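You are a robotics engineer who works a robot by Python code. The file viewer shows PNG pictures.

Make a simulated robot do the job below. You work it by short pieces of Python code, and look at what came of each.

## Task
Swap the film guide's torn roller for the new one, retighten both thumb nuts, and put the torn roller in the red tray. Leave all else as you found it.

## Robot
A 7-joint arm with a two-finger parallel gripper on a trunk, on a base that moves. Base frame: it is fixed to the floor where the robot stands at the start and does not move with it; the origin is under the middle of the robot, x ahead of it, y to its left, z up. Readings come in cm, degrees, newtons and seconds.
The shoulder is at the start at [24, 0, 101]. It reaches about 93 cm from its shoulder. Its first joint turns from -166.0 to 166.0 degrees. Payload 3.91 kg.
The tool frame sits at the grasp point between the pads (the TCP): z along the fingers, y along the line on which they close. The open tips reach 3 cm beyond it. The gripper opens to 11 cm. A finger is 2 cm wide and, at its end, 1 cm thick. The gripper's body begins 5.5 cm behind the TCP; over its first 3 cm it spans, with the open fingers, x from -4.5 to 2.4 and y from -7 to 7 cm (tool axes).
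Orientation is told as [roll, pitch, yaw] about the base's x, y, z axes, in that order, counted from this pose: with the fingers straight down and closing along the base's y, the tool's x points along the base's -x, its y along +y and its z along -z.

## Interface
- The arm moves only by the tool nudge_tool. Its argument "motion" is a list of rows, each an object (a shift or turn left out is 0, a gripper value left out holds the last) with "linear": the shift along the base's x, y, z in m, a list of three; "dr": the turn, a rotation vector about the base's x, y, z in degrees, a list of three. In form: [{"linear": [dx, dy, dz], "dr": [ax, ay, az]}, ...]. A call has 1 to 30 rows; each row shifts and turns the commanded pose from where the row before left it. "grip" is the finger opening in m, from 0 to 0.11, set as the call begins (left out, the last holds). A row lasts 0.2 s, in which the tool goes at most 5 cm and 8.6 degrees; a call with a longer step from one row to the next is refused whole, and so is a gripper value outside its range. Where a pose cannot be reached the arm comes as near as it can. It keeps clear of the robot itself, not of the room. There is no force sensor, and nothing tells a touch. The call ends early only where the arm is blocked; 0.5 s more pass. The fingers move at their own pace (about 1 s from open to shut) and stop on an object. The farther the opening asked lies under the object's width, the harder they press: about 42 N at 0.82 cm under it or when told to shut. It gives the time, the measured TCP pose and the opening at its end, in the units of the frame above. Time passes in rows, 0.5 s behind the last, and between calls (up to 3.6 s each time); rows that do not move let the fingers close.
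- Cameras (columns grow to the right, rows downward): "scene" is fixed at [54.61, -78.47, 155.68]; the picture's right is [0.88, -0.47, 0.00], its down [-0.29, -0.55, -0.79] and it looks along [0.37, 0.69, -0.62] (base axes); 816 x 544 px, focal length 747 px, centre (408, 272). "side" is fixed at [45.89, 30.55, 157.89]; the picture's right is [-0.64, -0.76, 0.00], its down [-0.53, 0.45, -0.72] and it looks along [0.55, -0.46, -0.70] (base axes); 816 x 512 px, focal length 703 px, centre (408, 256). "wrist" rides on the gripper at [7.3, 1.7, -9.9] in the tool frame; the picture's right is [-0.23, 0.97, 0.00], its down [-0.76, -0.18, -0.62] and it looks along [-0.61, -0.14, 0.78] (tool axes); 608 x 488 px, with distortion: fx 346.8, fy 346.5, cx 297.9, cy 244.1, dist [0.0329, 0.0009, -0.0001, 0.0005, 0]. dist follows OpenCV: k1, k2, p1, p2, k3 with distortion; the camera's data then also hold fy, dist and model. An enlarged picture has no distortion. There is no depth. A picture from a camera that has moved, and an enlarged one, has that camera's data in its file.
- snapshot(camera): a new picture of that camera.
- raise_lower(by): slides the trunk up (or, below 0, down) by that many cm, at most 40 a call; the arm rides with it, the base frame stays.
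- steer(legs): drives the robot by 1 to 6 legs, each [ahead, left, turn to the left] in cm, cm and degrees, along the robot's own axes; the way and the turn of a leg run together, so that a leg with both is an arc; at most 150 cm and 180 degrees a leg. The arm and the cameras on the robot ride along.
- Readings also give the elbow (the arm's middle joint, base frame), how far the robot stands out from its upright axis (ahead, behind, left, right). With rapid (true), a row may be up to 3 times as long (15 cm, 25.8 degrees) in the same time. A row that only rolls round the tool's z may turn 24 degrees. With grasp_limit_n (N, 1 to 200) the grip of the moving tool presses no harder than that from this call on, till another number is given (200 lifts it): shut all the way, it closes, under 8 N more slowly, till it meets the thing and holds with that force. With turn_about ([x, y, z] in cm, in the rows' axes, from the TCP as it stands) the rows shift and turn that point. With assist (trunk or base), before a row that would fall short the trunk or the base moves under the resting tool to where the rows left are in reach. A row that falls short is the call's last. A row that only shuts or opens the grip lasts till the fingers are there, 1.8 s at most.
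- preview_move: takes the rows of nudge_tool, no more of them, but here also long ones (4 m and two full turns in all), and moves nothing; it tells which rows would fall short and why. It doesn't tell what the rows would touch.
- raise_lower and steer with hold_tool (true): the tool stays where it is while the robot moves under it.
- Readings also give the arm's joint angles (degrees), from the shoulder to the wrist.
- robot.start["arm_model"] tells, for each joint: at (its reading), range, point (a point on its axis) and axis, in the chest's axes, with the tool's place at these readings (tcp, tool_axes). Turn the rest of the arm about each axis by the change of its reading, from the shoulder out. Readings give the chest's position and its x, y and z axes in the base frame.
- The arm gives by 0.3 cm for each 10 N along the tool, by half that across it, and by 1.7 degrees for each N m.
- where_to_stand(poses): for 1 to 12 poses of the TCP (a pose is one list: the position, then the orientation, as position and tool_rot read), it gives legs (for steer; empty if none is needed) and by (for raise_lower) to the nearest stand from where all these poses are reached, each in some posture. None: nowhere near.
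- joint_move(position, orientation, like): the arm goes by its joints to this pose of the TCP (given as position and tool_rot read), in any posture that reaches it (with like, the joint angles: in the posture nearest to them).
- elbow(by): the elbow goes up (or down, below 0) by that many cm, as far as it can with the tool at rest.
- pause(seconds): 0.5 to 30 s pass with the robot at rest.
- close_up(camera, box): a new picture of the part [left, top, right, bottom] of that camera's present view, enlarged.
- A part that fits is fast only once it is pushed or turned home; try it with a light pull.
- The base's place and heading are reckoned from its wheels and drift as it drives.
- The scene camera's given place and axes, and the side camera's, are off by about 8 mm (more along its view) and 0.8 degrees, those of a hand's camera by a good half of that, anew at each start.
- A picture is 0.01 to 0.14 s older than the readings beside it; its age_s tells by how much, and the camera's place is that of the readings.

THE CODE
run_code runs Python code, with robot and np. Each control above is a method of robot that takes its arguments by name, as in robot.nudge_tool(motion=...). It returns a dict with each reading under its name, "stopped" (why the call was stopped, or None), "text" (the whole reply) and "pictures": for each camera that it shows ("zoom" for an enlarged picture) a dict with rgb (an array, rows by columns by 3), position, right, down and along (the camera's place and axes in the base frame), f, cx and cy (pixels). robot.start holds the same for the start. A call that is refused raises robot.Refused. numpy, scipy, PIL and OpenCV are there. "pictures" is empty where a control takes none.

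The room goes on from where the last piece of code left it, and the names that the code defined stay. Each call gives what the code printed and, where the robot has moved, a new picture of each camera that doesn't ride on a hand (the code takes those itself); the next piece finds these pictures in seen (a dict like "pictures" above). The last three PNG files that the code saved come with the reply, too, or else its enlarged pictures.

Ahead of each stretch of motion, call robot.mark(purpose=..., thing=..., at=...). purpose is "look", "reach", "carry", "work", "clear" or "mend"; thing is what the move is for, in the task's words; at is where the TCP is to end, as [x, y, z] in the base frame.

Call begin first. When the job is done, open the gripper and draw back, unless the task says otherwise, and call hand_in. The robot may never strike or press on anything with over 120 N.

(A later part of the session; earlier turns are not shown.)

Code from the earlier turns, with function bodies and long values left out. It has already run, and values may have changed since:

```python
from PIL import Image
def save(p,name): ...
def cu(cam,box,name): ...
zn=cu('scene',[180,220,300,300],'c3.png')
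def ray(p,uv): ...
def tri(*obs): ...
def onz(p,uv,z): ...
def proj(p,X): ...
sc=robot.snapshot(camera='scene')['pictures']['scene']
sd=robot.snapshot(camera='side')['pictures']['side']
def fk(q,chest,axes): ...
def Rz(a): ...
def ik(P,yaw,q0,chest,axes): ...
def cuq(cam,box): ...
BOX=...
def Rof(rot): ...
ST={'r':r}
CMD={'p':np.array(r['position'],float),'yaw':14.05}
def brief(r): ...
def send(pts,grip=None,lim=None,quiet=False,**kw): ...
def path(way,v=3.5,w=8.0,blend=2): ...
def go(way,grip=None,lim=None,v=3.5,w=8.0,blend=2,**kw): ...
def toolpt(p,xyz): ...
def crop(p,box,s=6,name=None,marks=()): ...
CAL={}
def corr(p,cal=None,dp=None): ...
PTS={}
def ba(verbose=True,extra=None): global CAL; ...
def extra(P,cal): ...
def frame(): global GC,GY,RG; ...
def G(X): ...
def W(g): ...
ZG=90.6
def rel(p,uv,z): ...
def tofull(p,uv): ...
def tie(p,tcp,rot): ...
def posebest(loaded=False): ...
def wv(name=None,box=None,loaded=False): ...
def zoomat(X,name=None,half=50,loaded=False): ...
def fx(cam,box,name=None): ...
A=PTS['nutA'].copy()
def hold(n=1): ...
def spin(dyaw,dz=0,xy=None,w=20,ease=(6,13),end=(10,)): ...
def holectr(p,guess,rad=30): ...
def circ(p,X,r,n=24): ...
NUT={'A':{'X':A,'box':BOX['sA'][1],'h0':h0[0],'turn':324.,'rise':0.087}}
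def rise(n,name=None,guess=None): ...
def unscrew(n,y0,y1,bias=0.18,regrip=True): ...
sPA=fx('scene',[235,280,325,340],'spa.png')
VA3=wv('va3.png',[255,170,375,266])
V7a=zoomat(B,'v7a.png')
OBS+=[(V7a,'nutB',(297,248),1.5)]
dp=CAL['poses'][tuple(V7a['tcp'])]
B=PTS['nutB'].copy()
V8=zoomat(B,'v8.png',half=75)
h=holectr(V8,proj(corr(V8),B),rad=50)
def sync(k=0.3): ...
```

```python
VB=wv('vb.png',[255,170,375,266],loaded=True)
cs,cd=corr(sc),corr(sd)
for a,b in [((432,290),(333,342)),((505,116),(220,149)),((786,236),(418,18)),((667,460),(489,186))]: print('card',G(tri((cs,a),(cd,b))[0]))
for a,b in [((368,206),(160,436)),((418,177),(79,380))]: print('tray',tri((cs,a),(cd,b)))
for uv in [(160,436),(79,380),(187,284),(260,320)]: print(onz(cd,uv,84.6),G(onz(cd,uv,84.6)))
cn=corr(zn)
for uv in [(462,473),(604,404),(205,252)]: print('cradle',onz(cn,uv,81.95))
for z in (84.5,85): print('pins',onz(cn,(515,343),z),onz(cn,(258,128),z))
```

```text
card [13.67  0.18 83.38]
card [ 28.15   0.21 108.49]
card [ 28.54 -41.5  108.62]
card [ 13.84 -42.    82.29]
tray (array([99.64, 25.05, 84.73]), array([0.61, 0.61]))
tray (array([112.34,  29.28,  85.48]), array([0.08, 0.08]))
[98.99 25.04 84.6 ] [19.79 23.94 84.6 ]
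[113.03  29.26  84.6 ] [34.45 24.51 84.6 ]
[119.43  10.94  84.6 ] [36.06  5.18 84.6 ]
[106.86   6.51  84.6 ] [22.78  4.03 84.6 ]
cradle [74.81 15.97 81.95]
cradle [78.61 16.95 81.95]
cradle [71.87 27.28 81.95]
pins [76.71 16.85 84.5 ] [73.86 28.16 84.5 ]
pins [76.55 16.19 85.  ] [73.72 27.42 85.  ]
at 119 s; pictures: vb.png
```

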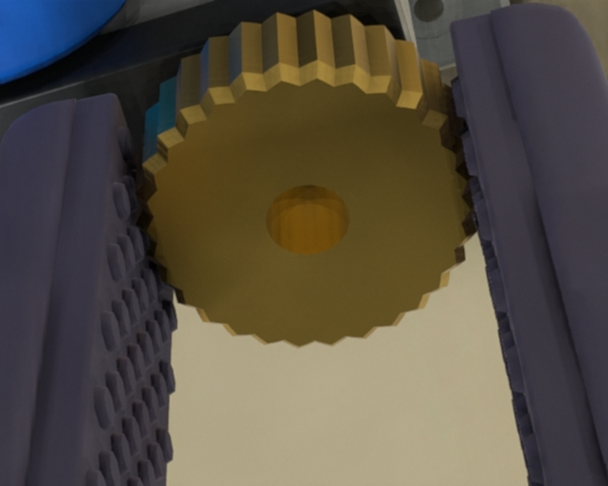

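```python
sync()
PB=W([5,-14.2,0]);c=CMD['p']
robot.mark(purpose='carry',thing='far thumb nut',at=[PB[0],PB[1],85.3])
r=go([(c[0],c[1],93.0,276,1.0),(PB[0],PB[1],92.4,215,2.0),(PB[0],PB[1],86.3,178,2.0),(PB[0],PB[1],85.33,178,0.4)],w=8.4)
VB2=wv(None,[255,170,375,266],loaded=True)
robot.mark(purpose='clear',thing='far thumb nut',at=[PB[0],PB[1],88])
if abs(r['position'][2]-85.3)<0.3 and not r['stopped']:
    r=send(hold(),grip=3.6)
VB3=wv('vb3.png',[255,170,375,266])
```

```text
t 122.6 pos [94.23, -15.68, 85.46] rot [-0.1, 0.0, 177.8] gap 2.64 q [-5.0, 98.4, 91.6, 88.2, 81.6, 88.8, -66.7] | cmd [ 94.21 -15.59  85.33] 178.0 stopped None
t 123.4 pos [94.23, -15.68, 85.46] rot [-0.1, 0.0, 177.8] gap 3.64 q [-5.0, 98.4, 91.6, 88.2, 81.6, 88.8, -66.7] | cmd [ 94.21 -15.59  85.33] 178.0 stopped None
at 123 s; pictures: scene, side, vb3.png
```

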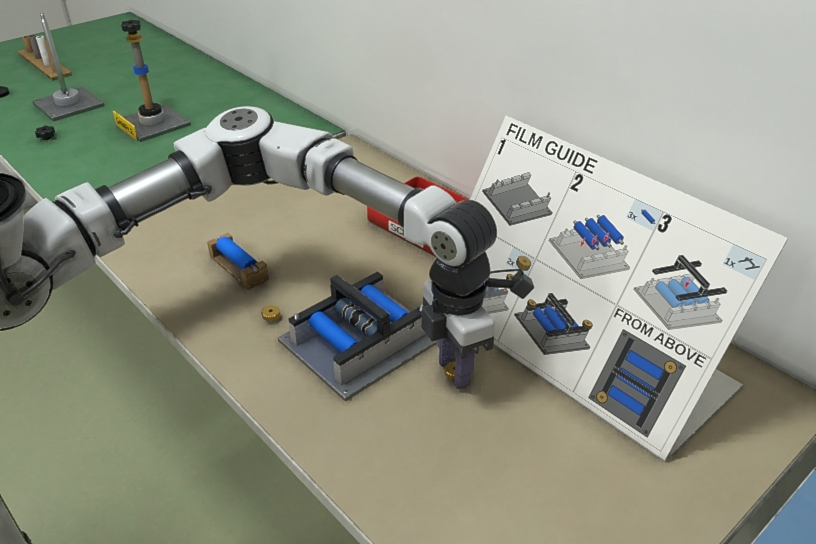

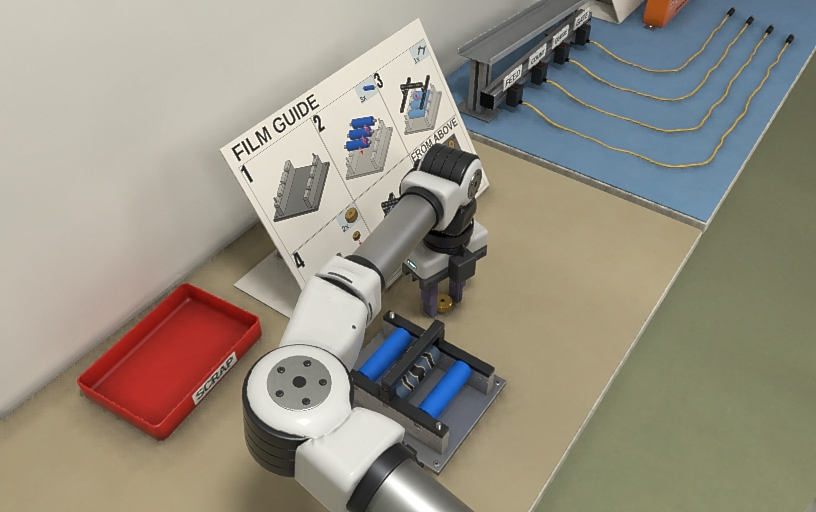

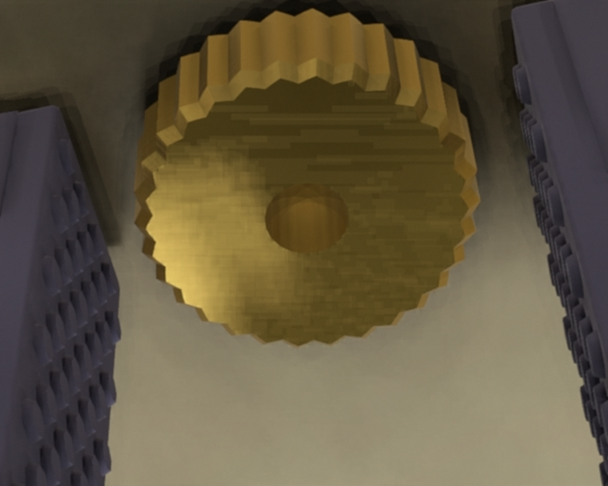

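```python
sync()
PTS['PB']=onz(corr(VB3),(306,218),VB3['tcp'][2]-2.0);print(PTS['PB'])
YG=GY+90;c=CMD['p']
robot.mark(purpose='reach',thing='bridge of the film guide',at=[GC[0],GC[1],95])
r=go([(c[0],c[1],89,168,2),(c[0]-1.5,c[1]+2,95.5,145,3),(GC[0],GC[1],95,YG,3)],w=8.4)
V9f=wv('v9f.png')
V9a=wv('v9a.png',[150,0,470,256])
s9=fx('scene',BOX['sG'][1],'s9.png')
```

```text
[ 94.23 -15.61  83.38]
t 126.1 pos [85.66, -3.15, 95.11] rot [-0.5, 0.1, 104.0] gap 3.64 q [-28.5, 102.7, 76.2, 111.3, 73.3, 97.6, 4.6] | cmd [85.82 -3.09 95.  ] 104.5 stopped None
at 126 s; pictures: scene, side, v9f.png, v9a.png, s9.png
```

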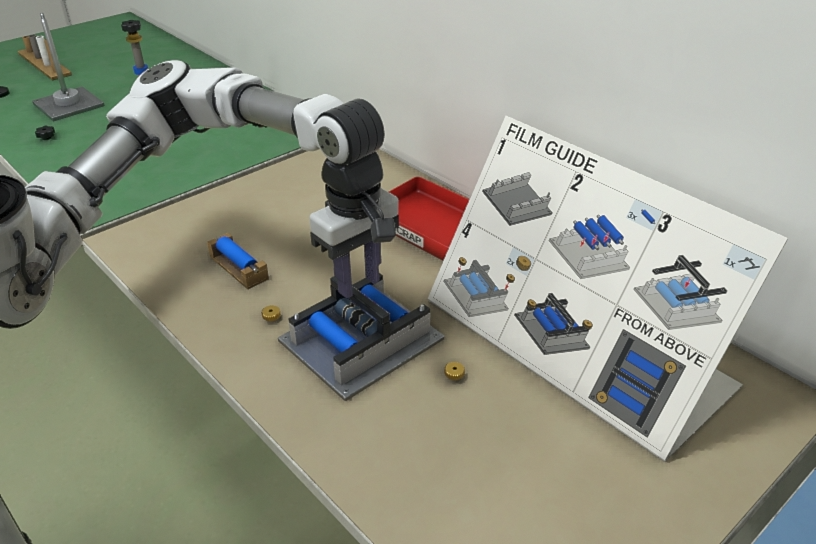

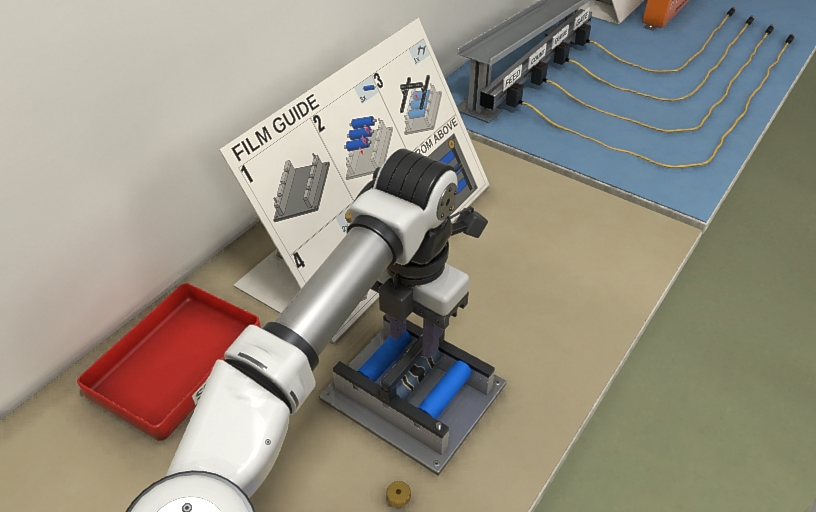

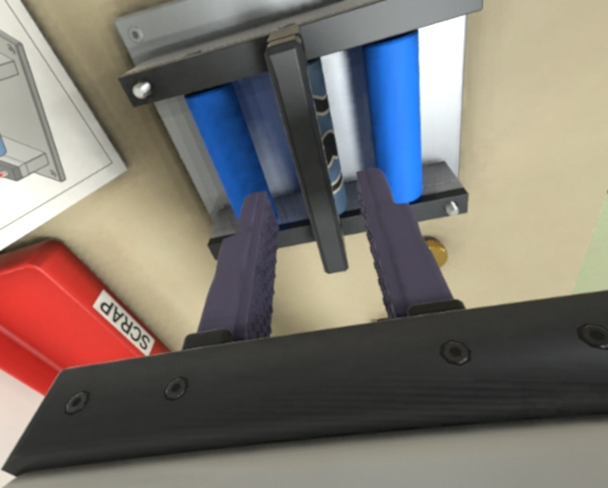

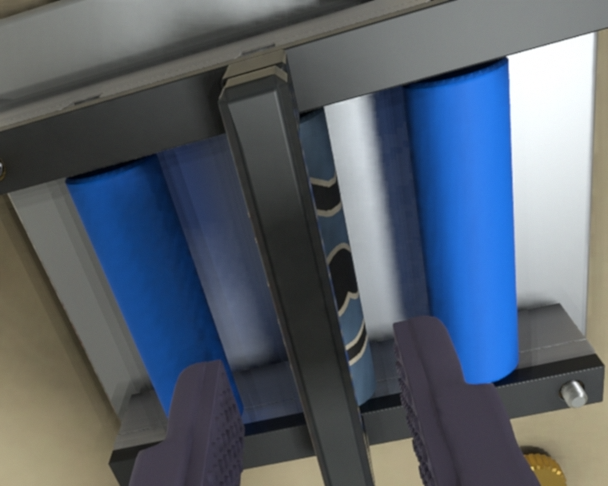

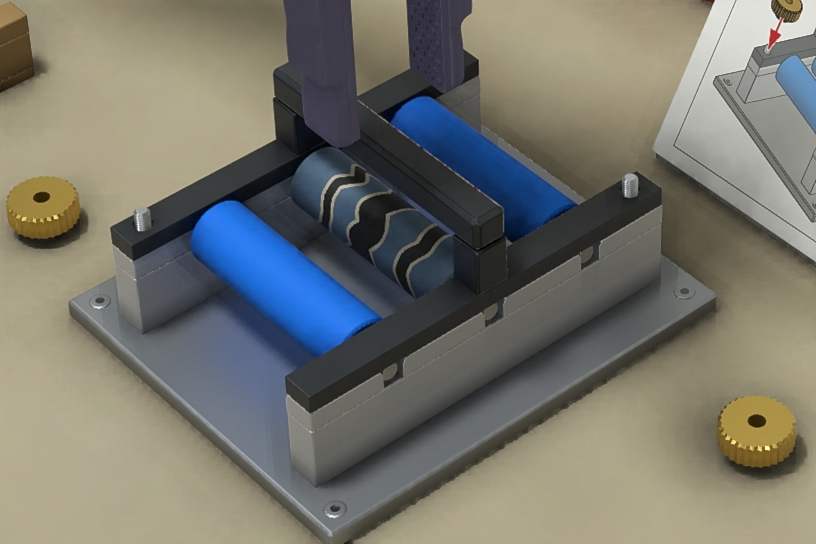

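```python
V9b=wv('v9b.png',[95,15,205,103]);V9c=wv('v9c.png',[410,170,490,234])
V9d=wv('v9d.png',[290,225,380,297])
sB9=fx('scene',BOX['sB'][1]);dB9=fx('side',[385,395,481,455]);
```

```text
at 126 s; pictures: v9b.png, v9c.png, v9d.png
```

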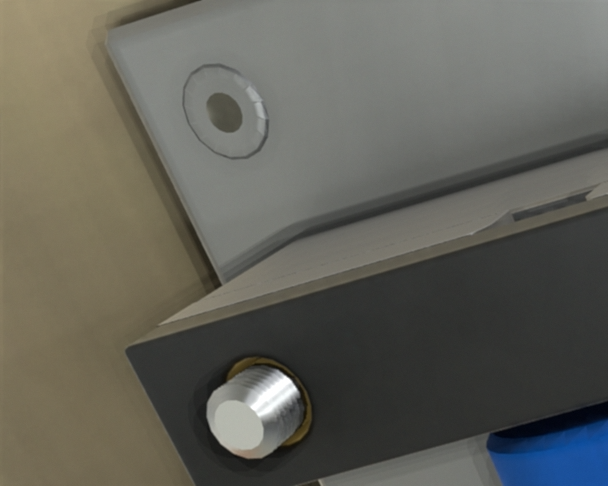

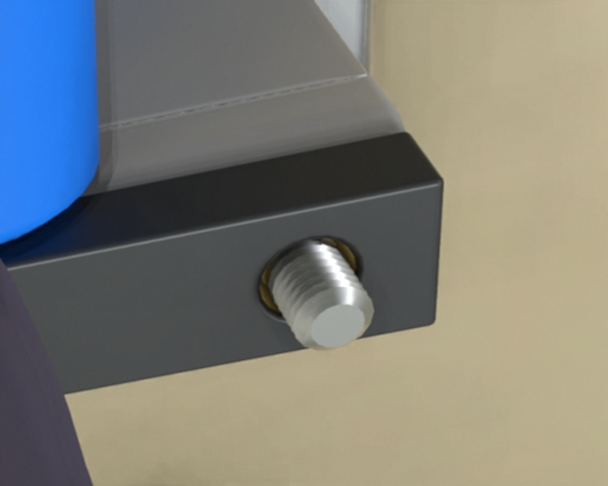

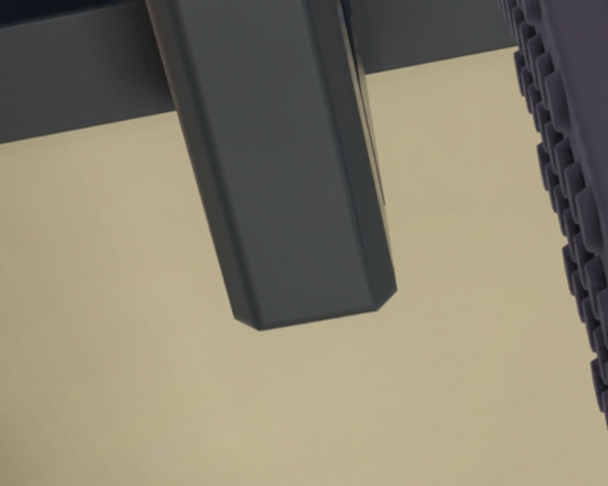

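```python
def tofull2(p,q,uv):
    o,d=ray(p,uv);return proj(q,o+d*10)
OBS+=[(V9b,'s4',(224,113),1.5),(V9b,'studB',(238,425),1.5),(V9c,'studA',(338,326),1.5),(sPA,'studA',(557,309),1.5),(s9,'studB',(630,178),1.2),(s9,'studA',(141,211),1.2),
(s9,'PA',(41,197),1),(s9,'PB',(757,421),1),(VA3,'PA',(308,224),1.5),(VB3,'PB',(306,218),1.5)]
PTS['studA']=A-[0,0,.9];PTS['studB']=B-[0,0,.9]
ex0=extra
def extra(P,cal):
    return np.r_[ex0(P,cal),(P['studA']-P['nutA'])[:2]/0.01,(P['studB']-P['nutB'])[:2]/0.01,(P['studA'][2]-P['studB'][2])/0.01,(P['PA'][2]-P['PB'][2])/0.02]
ba(extra=extra);frame();print(GC,GY,V9a['tcp'],V9a['rot'],CAL['poses'][tuple(V9a['tcp'])])
for p,uv in ((V9d,(260,330)),(V9d,(377,309)),(V9a,(229,103)),(V9a,(276,92))): print(G(onz(corr(p),uv,90.4)))
for p,uv in ((V9c,(442,180)),(V9c,(436,322)),(V9b,(127,348)),(V9c,(310,276)),(V9b,(268,402))): print(G(onz(corr(p),uv,87.15)))
```

```text
cost 33.81478122827078 n 93
scene [-0.4  -1.    0.2   0.74 -0.35 -0.46] [0.39 0.41 0.23 0.23 0.21 0.09]
side [-0.57  0.3  -0.35 -0.23 -0.11 -0.04] [0.32 0.34 0.28 0.22 0.21 0.19]
wrist [-0.58 -0.26 -0.11 -0.19 -0.48  0.36] [0.03 0.05 0.06 0.12 0.12 0.11]
fing [0.95 0.08 2.99] [0.01 0.01 0.06]
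PA [75.83  7.59 83.44] [0.04 0.06 0.08]
PB [ 94.26 -15.59  83.44] [0.05 0.05 0.08]
nutA [77.52  0.14 88.67] [0.03 0.03 0.07]
nutB [94.07 -6.32 88.67] [0.04 0.04 0.07]
s1 [75.99  1.69 82.79] [0.03 0.03 0.07]
s2 [ 79.53 -12.03  82.79] [0.04 0.04 0.07]
s3 [92.05  5.85 82.8 ] [0.05 0.04 0.07]
s4 [95.61 -7.86 82.79] [0.04 0.04 0.07]
studA [77.52  0.14 87.82] [0.03 0.03 0.07]
studB [94.07 -6.31 87.82] [0.04 0.04 0.07]
[85.79 -3.09  0.  ] 14.519950483869366 [85.75 -3.12 95.04] [ -0.25   0.05 104.24] [ 0.09 -0.06 -0.03 -0.05 -0.05 -0.09]
[ 0.5   5.85 90.4 ]
[-0.5   5.85 90.4 ]
[ 0.49 -5.64 90.4 ]
[-0.45 -5.6  90.4 ]
[-8.18  4.52 87.15]
[-8.2   5.86 87.15]
[ 8.13 -5.88 87.15]
[-7.22  5.17 87.15]
[ 7.18 -5.2  87.15]
at 126 s; pictures: none, as the robot has not moved
```

```python
def onplane(p,uv,axis,val):
    o,d=ray(corr(p),uv);o=G(o);d=RG.T@d;return o+d*(val-o[axis])/d[axis]
print('bar bottom',onplane(V9c,(406,132),1,4.5),'wall seam',onplane(V9c,(367,75),1,4.5))
print('scene bar',onplane(s9,(309,393),1,-5.9),onplane(s9,(311,414),1,-5.9),onplane(s9,(311,433),1,-5.9),onplane(s9,(317,487),1,-5.9))
print('pins',[onplane(s9,uv,1,-5.8) for uv in ((391,370),(490,311),(587,255))])
dp=CAL['poses'][tuple(V9a['tcp'])];CMD['p']=0.7*(V9a['tcp']+dp[:3])+0.3*CMD['p'];CMD['yaw']=104.25;YG=GY+90
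ZH=91.8
robot.mark(purpose='reach',thing='bridge of the film guide',at=[GC[0],GC[1],ZH])
r=go([(GC[0],GC[1],ZH,YG)],v=1.3,grip=2.8)
H0=wv('h0.png')
r=send(hold(),grip=0.3)
H1=wv('h1.png')
H1a=zoomat(PTS['studA'],half=45);H1b=zoomat(PTS['studB'],half=45)
Image.fromarray(np.hstack([H1a['rgb'],H1b['rgb']])).save('hs.png')
sH1A=fx('scene',BOX['sA'][1]);sH1B=fx('scene',BOX['sB'][1])
```

```text
bar bottom [-8.16  4.5  86.43] wall seam [-8.17  4.5  85.5 ]
scene bar [-8.2 -5.9 87.4] [-8.18 -5.9  86.39] [-8.24 -5.9  85.53] [-8.15 -5.9  82.84]
pins [array([-4.62, -5.8 , 86.1 ]), array([-0.1 , -5.8 , 86.09]), array([ 4.55, -5.8 , 86.  ])]
t 127.3 pos [85.86, -3.01, 91.87] rot [0.1, -0.2, 104.5] gap 2.81 q [-28.7, 100.7, 79.5, 112.9, 76.0, 95.5, 3.7] | cmd [85.79 -3.09 91.8 ] 104.5 stopped None
t 128.3 pos [85.85, -3.01, 91.86] rot [0.1, -0.2, 104.5] gap 1.3 q [-28.7, 100.7, 79.5, 112.9, 76.0, 95.5, 3.7] | cmd [85.79 -3.09 91.8 ] 104.5 stopped None
at 128 s; pictures: scene, side, h0.png, h1.png, hs.png
```

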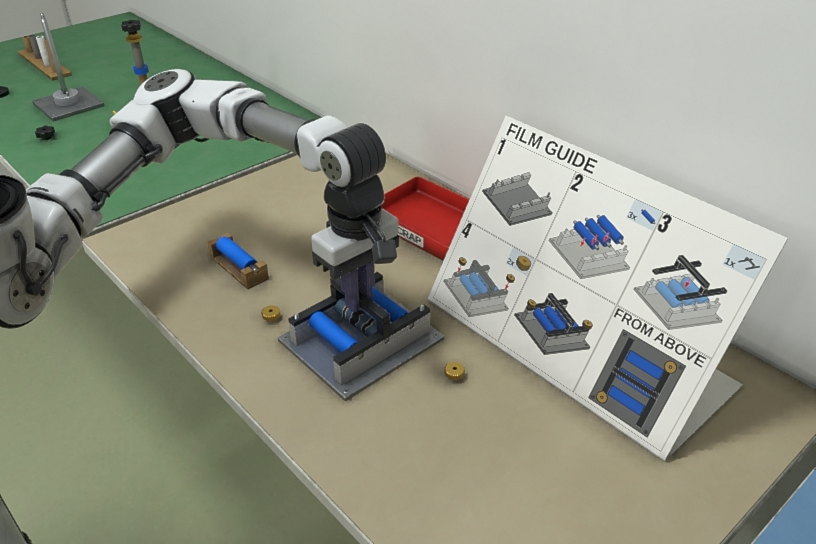

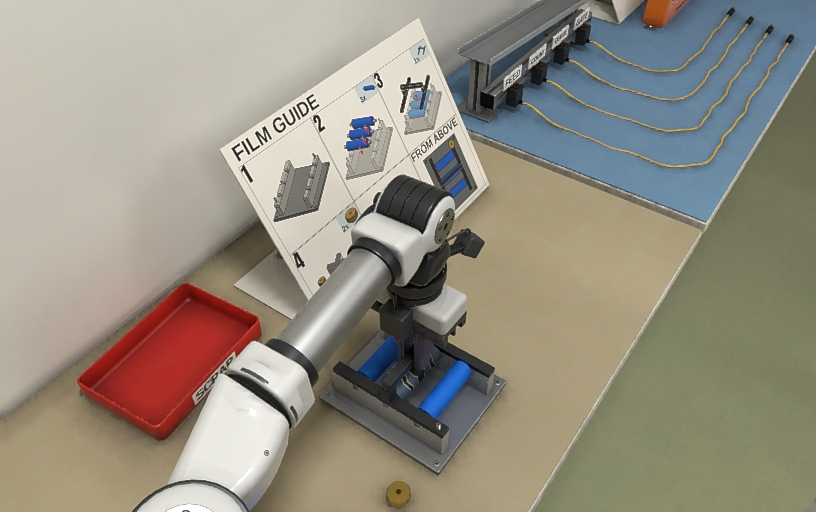

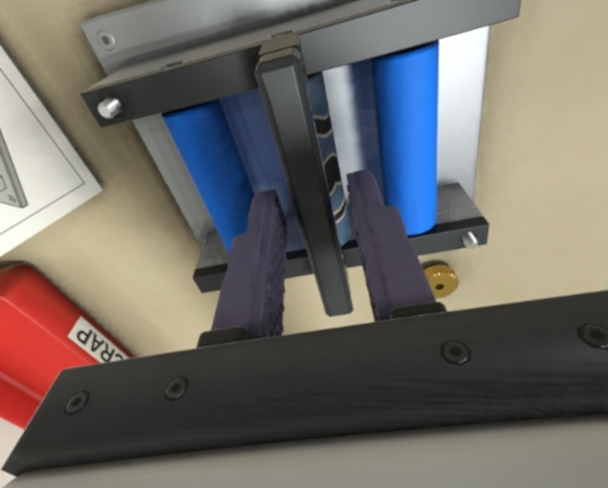

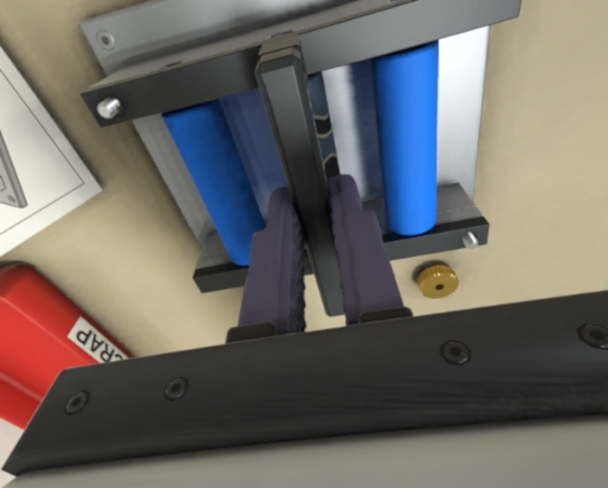

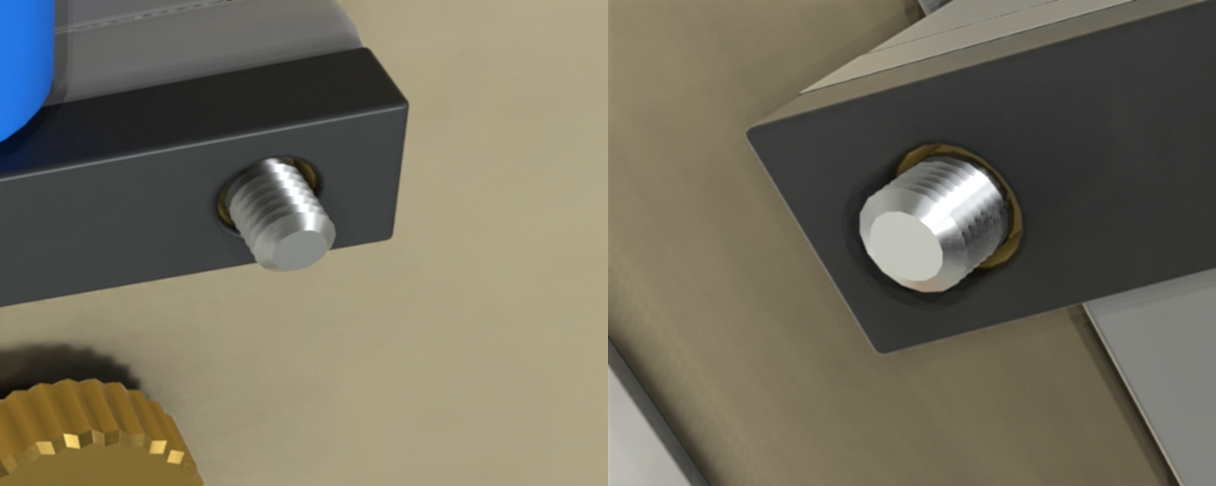

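```python
PH=W([0,-24,0])
robot.mark(purpose='carry',thing='bridge of the film guide',at=[PH[0],PH[1],ZH-4.48])
c=CMD['p'].copy()
r=go([(c[0],c[1],ZH+1.6,YG,0.35),(c[0],c[1],ZH+3.2,YG,0.8)])
H2=wv('h2.png');s10=fx('scene',BOX['sG'][1],'s10.png')
```

```text
t 130.2 pos [85.72, -2.95, 95.15] rot [0.0, -0.2, 104.5] gap 1.3 q [-28.6, 103.0, 76.4, 111.2, 72.8, 97.8, 4.3] | cmd [85.79 -3.09 95.  ] 104.5 stopped None
at 130 s; pictures: scene, side, h2.png, s10.png
```

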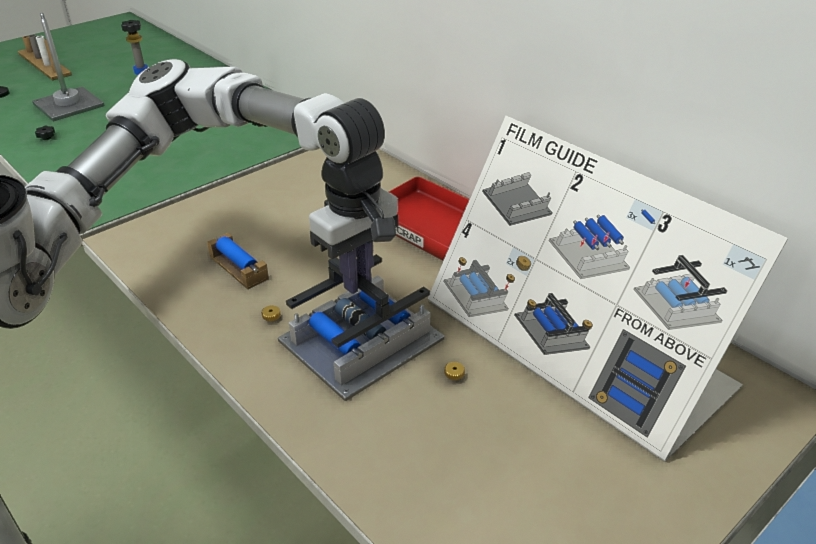

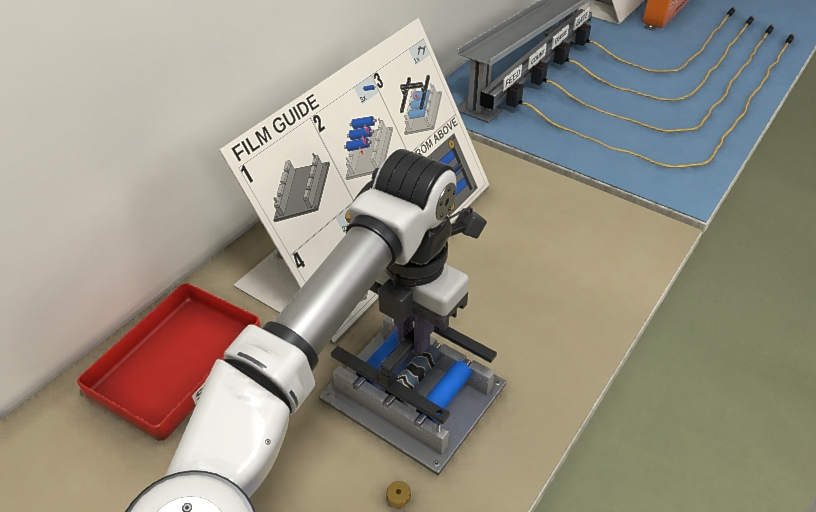

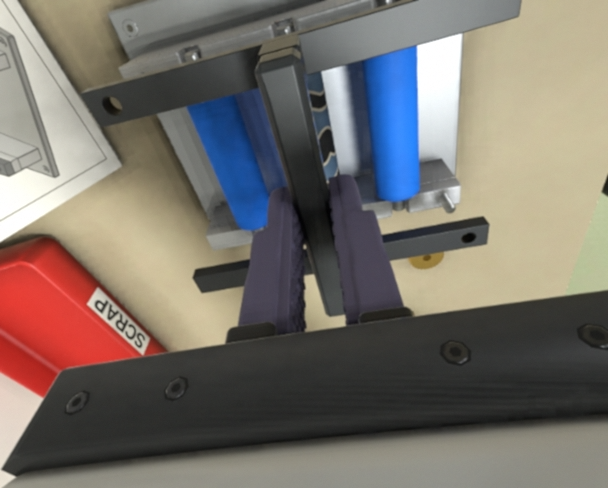

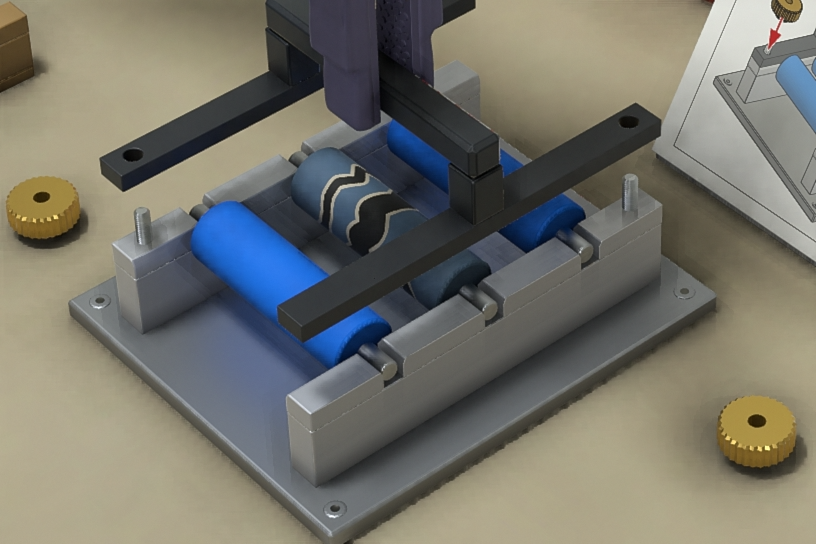

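```python
H2a=wv(None,[425,200,515,272]);H2b=wv(None,[65,70,155,142])
Image.fromarray(np.hstack([H2a['rgb'],H2b['rgb']])).save('hs.png')
sync()
m=W([0,-21,0])
r=go([(m[0],m[1],95,YG,3.0),(PH[0],PH[1],92,YG,2.2),(PH[0],PH[1],88.2,YG,1.8),(PH[0],PH[1],87.3,YG,0.4)])
H3=wv('h3.png',loaded=True)
robot.mark(purpose='clear',thing='bridge of the film guide',at=[PH[0],PH[1],94])
if abs(r['position'][2]-87.35)<0.3 and not r['stopped']:
    r=send(hold(),grip=3.4)
H4=wv('h4.png')
```

```text
t 133.5 pos [91.88, -26.23, 87.36] rot [0.0, -0.1, 104.5] gap 1.3 q [9.9, 99.5, 91.0, 78.6, 80.5, 91.1, 1.1] | cmd [ 91.81 -26.32  87.3 ] 104.5 stopped None
t 134.4 pos [91.94, -26.33, 87.27] rot [0.0, -0.2, 104.5] gap 3.45 q [9.9, 99.4, 91.1, 78.7, 80.6, 91.0, 1.0] | cmd [ 91.81 -26.32  87.3 ] 104.5 stopped None
at 134 s; pictures: scene, side, hs.png, h3.png, h4.png
```

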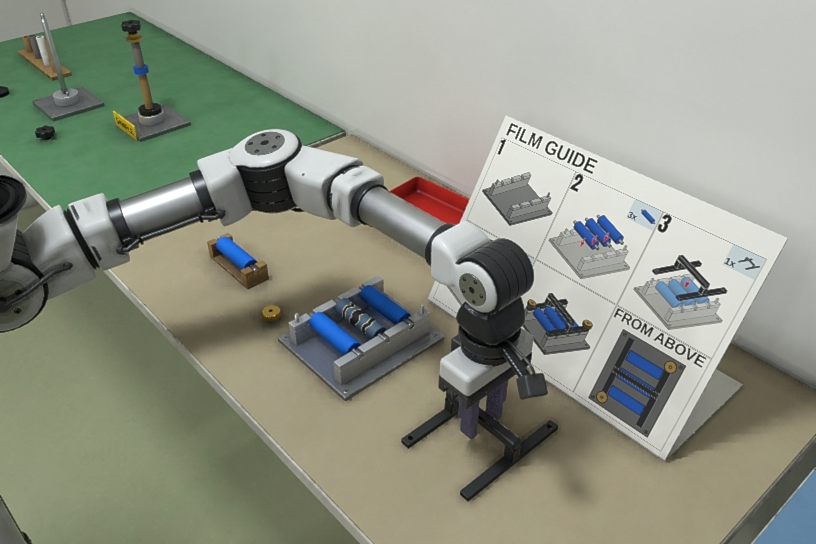

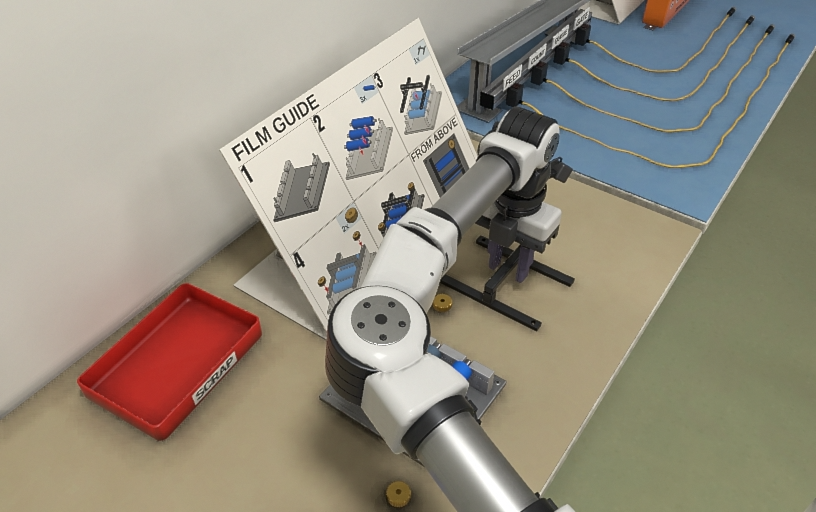

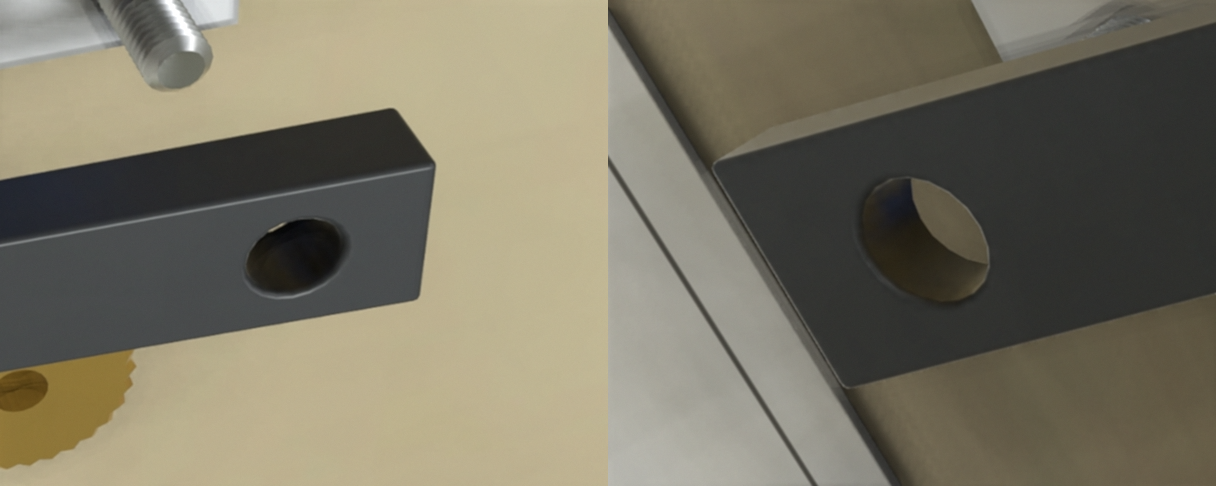

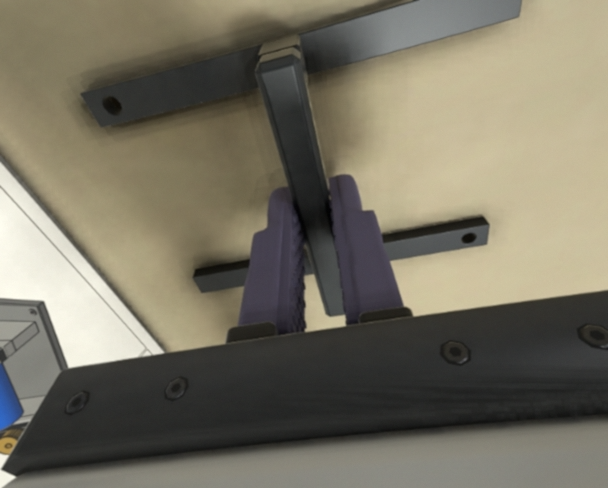

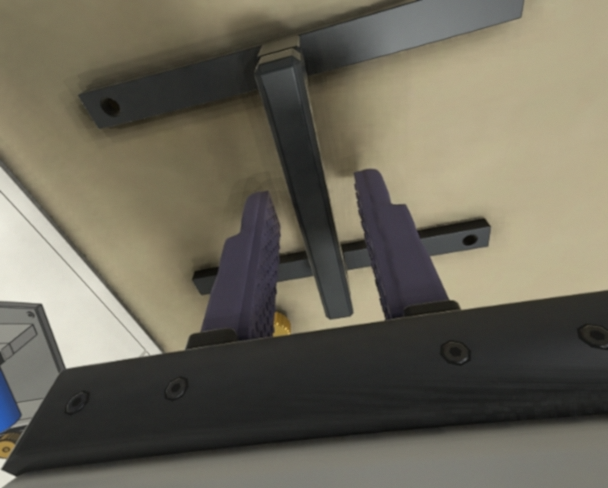

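```python
sync()
sM0=fx('scene',BOX['sM'][1],'sm0.png')
c=CMD['p'].copy()
robot.mark(purpose='reach',thing='torn roller',at=[GC[0],GC[1],92])
m=W([0,-19,0]);m2=W([0,-3,0])
r=go([(c[0],c[1],90.5,YG,2),(m[0],m[1],93.5,YG,3),(m2[0],m2[1],93.5,YG,3.5),(GC[0],GC[1],92,YG,2)])
R1=wv('r1.png');R1z=wv('r1z.png',[150,20,490,292])
```

```text
t 137.1 pos [85.78, -3.22, 92.11] rot [0.0, -0.1, 104.5] gap 3.45 q [-28.8, 101.5, 80.1, 113.1, 75.5, 94.5, 3.8] | cmd [85.79 -3.09 92.  ] 104.5 stopped None
at 137 s; pictures: scene, side, sm0.png, r1.png, r1z.png
```

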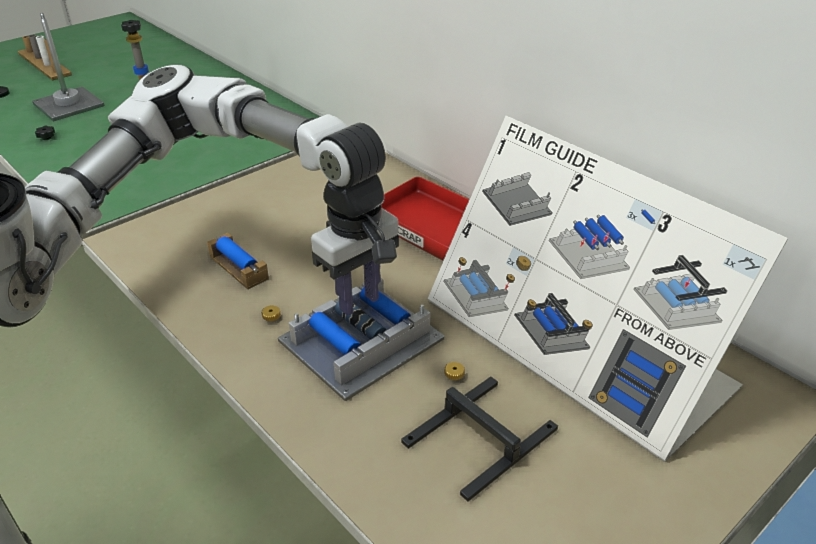

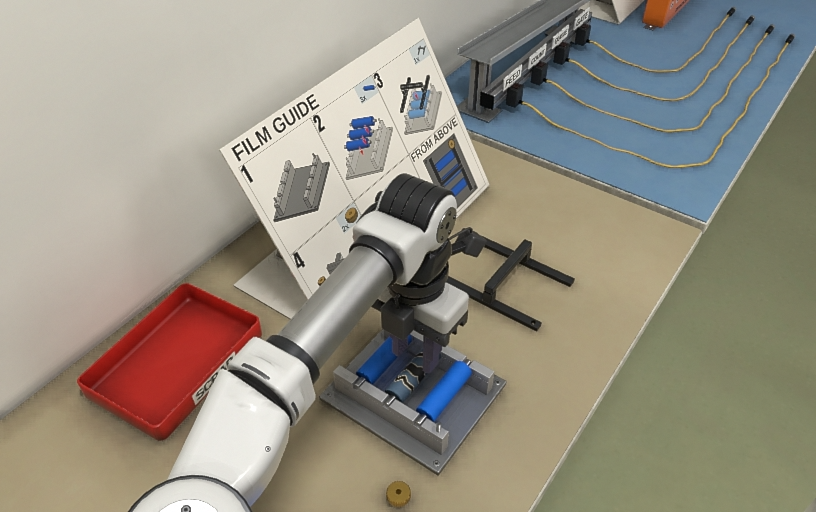

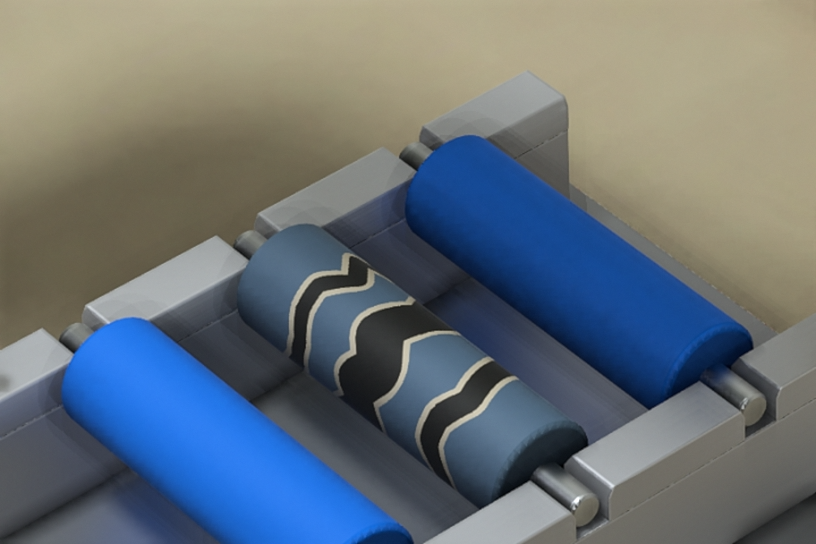

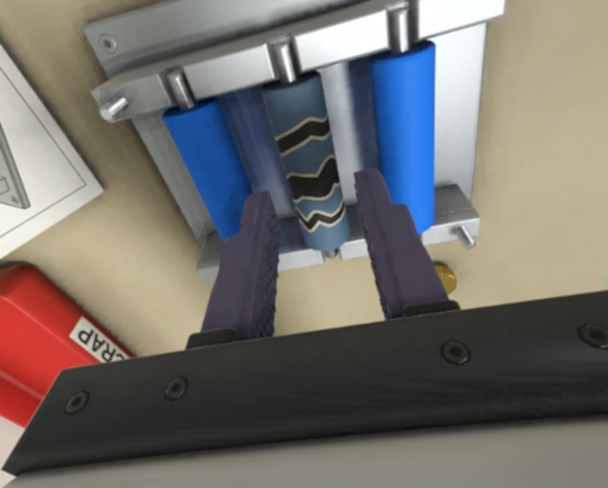

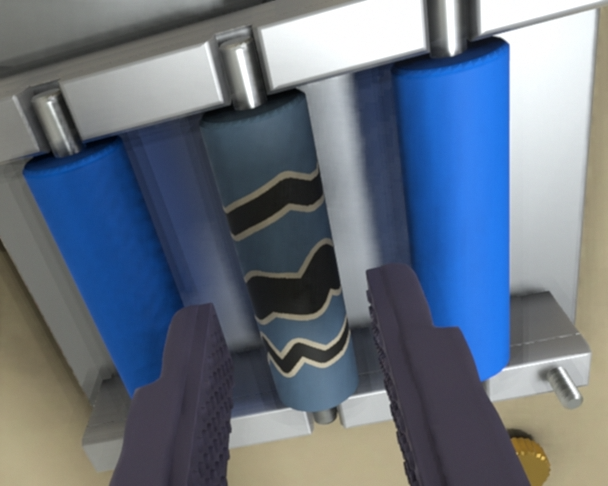

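```python
R1a=wv('r1a.png',[245,25,345,105]);R1b=wv('r1b.png',[285,205,375,277])
print('pin end scene',onplane(sM0,(586,509),0,0),onplane(sM0,(586,509),1,-5.8))
for uv in ((201,122),(304,98),(281,402),(357,392)): print('roller edge',onplane(R1z,uv,2,85.9))
for uv in ((572,398),(100,0)): print(onplane(R1z,uv,2,87.82))
```

```text
pin end scene [ 0.  -5.7 86. ] [-0.08 -5.8  86.12]
roller edge [ 1.36 -4.16 85.9 ]
roller edge [-1.17 -4.09 85.9 ]
roller edge [ 1.41  4.81 85.9 ]
roller edge [-1.09  4.98 85.9 ]
[-7.08  5.1  87.82]
[ 2.26 -7.17 87.82]
at 137 s; pictures: r1a.png, r1b.png
```

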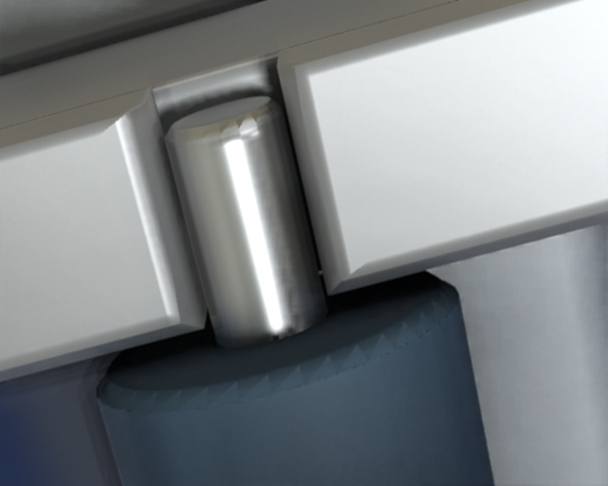

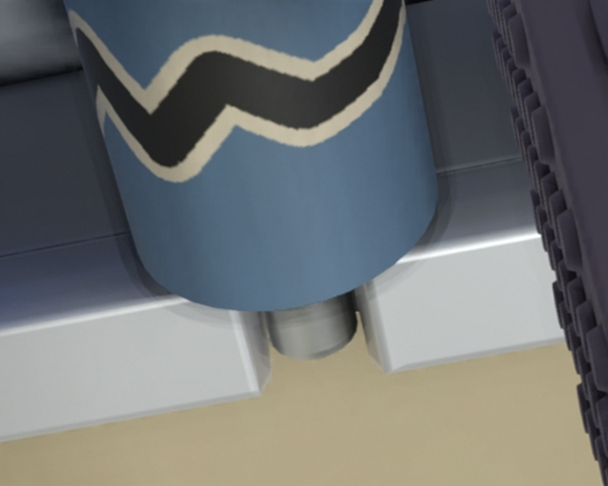

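```python
CMD['p']=R1['tcp']+RG@np.array([-0.11,0.06,0])
ZR=88.1
robot.mark(purpose='reach',thing='torn roller',at=[GC[0],GC[1],ZR])
r=go([(GC[0],GC[1],90.8,YG,1.0),(GC[0],GC[1],ZR,YG,1.0)])
R2=wv(None)
r=send(hold(),grip=1.5)
R3=wv('r3.png');R3a=wv('r3a.png',[225,20,345,116]);R3b=wv(None,[280,230,400,326])
sM1=fx('scene',BOX['sM'][1],'sm1.png')
```

```text
t 138.4 pos [85.92, -3.18, 88.17] rot [0.0, -0.1, 104.5] gap 3.45 q [-28.9, 99.0, 84.3, 114.5, 79.5, 91.5, 3.4] | cmd [85.79 -3.09 88.1 ] 104.5 stopped None
t 139.2 pos [85.9, -3.19, 88.17] rot [0.0, -0.1, 104.5] gap 2.47 q [-29.0, 98.9, 84.3, 114.6, 79.5, 91.5, 3.4] | cmd [85.79 -3.09 88.1 ] 104.5 stopped None
at 139 s; pictures: scene, side, r3.png, r3a.png, sm1.png
```

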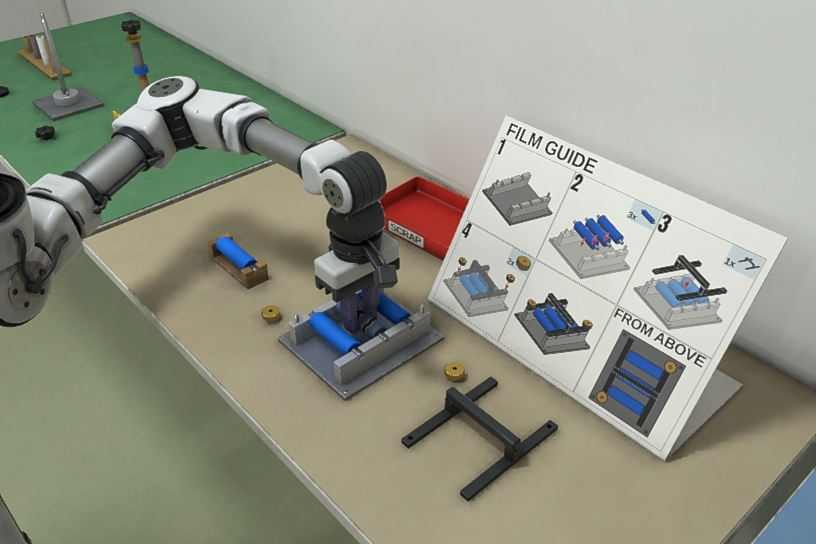

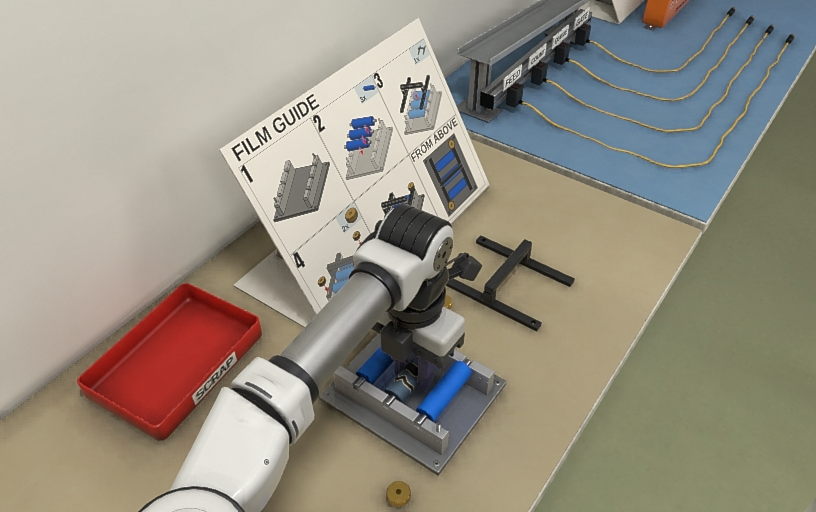

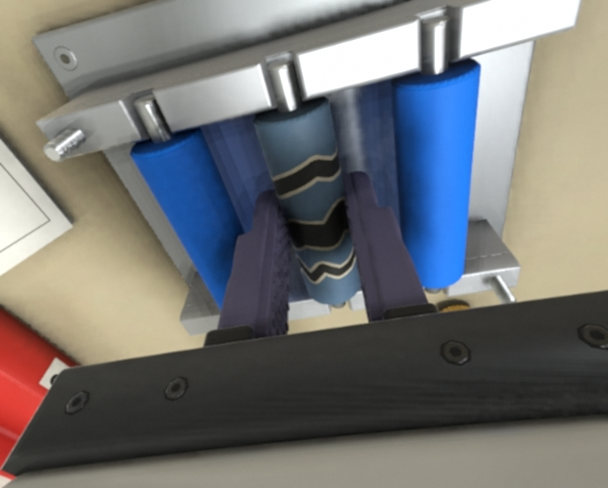

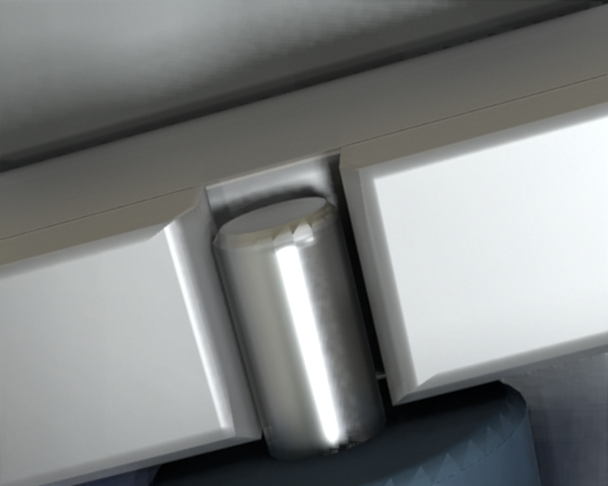

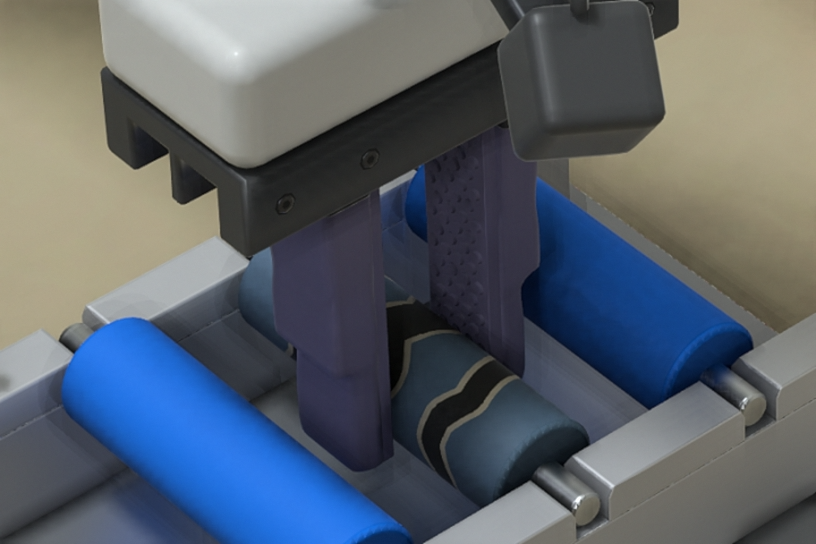

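```python
PT=W([27,16,0]);c=CMD['p'].copy();print(PT)
robot.mark(purpose='carry',thing='torn roller',at=[PT[0],PT[1],85.8])
m=W([3,2,0]);m2=W([24,14.5,0])
r=go([(c[0],c[1],89.4,YG,0.5),(c[0],c[1],93,YG,1.5),(m[0],m[1],95,YG,2.5),(m2[0],m2[1],94,YG,3.2),(PT[0],PT[1],89.5,YG,2.0)])
T1=wv('t1.png');dT=fx('side',[60,270,290,450],'dt.png')
```

```text
[107.92  19.17   0.  ]
t 143.4 pos [108.08, 19.26, 89.71] rot [0.0, -0.1, 104.5] gap 2.47 q [-24.5, 96.9, 86.7, 57.8, 86.0, 96.5, 55.9] | cmd [107.92  19.17  89.5 ] 104.5 stopped None
at 143 s; pictures: scene, side, t1.png, dt.png
```

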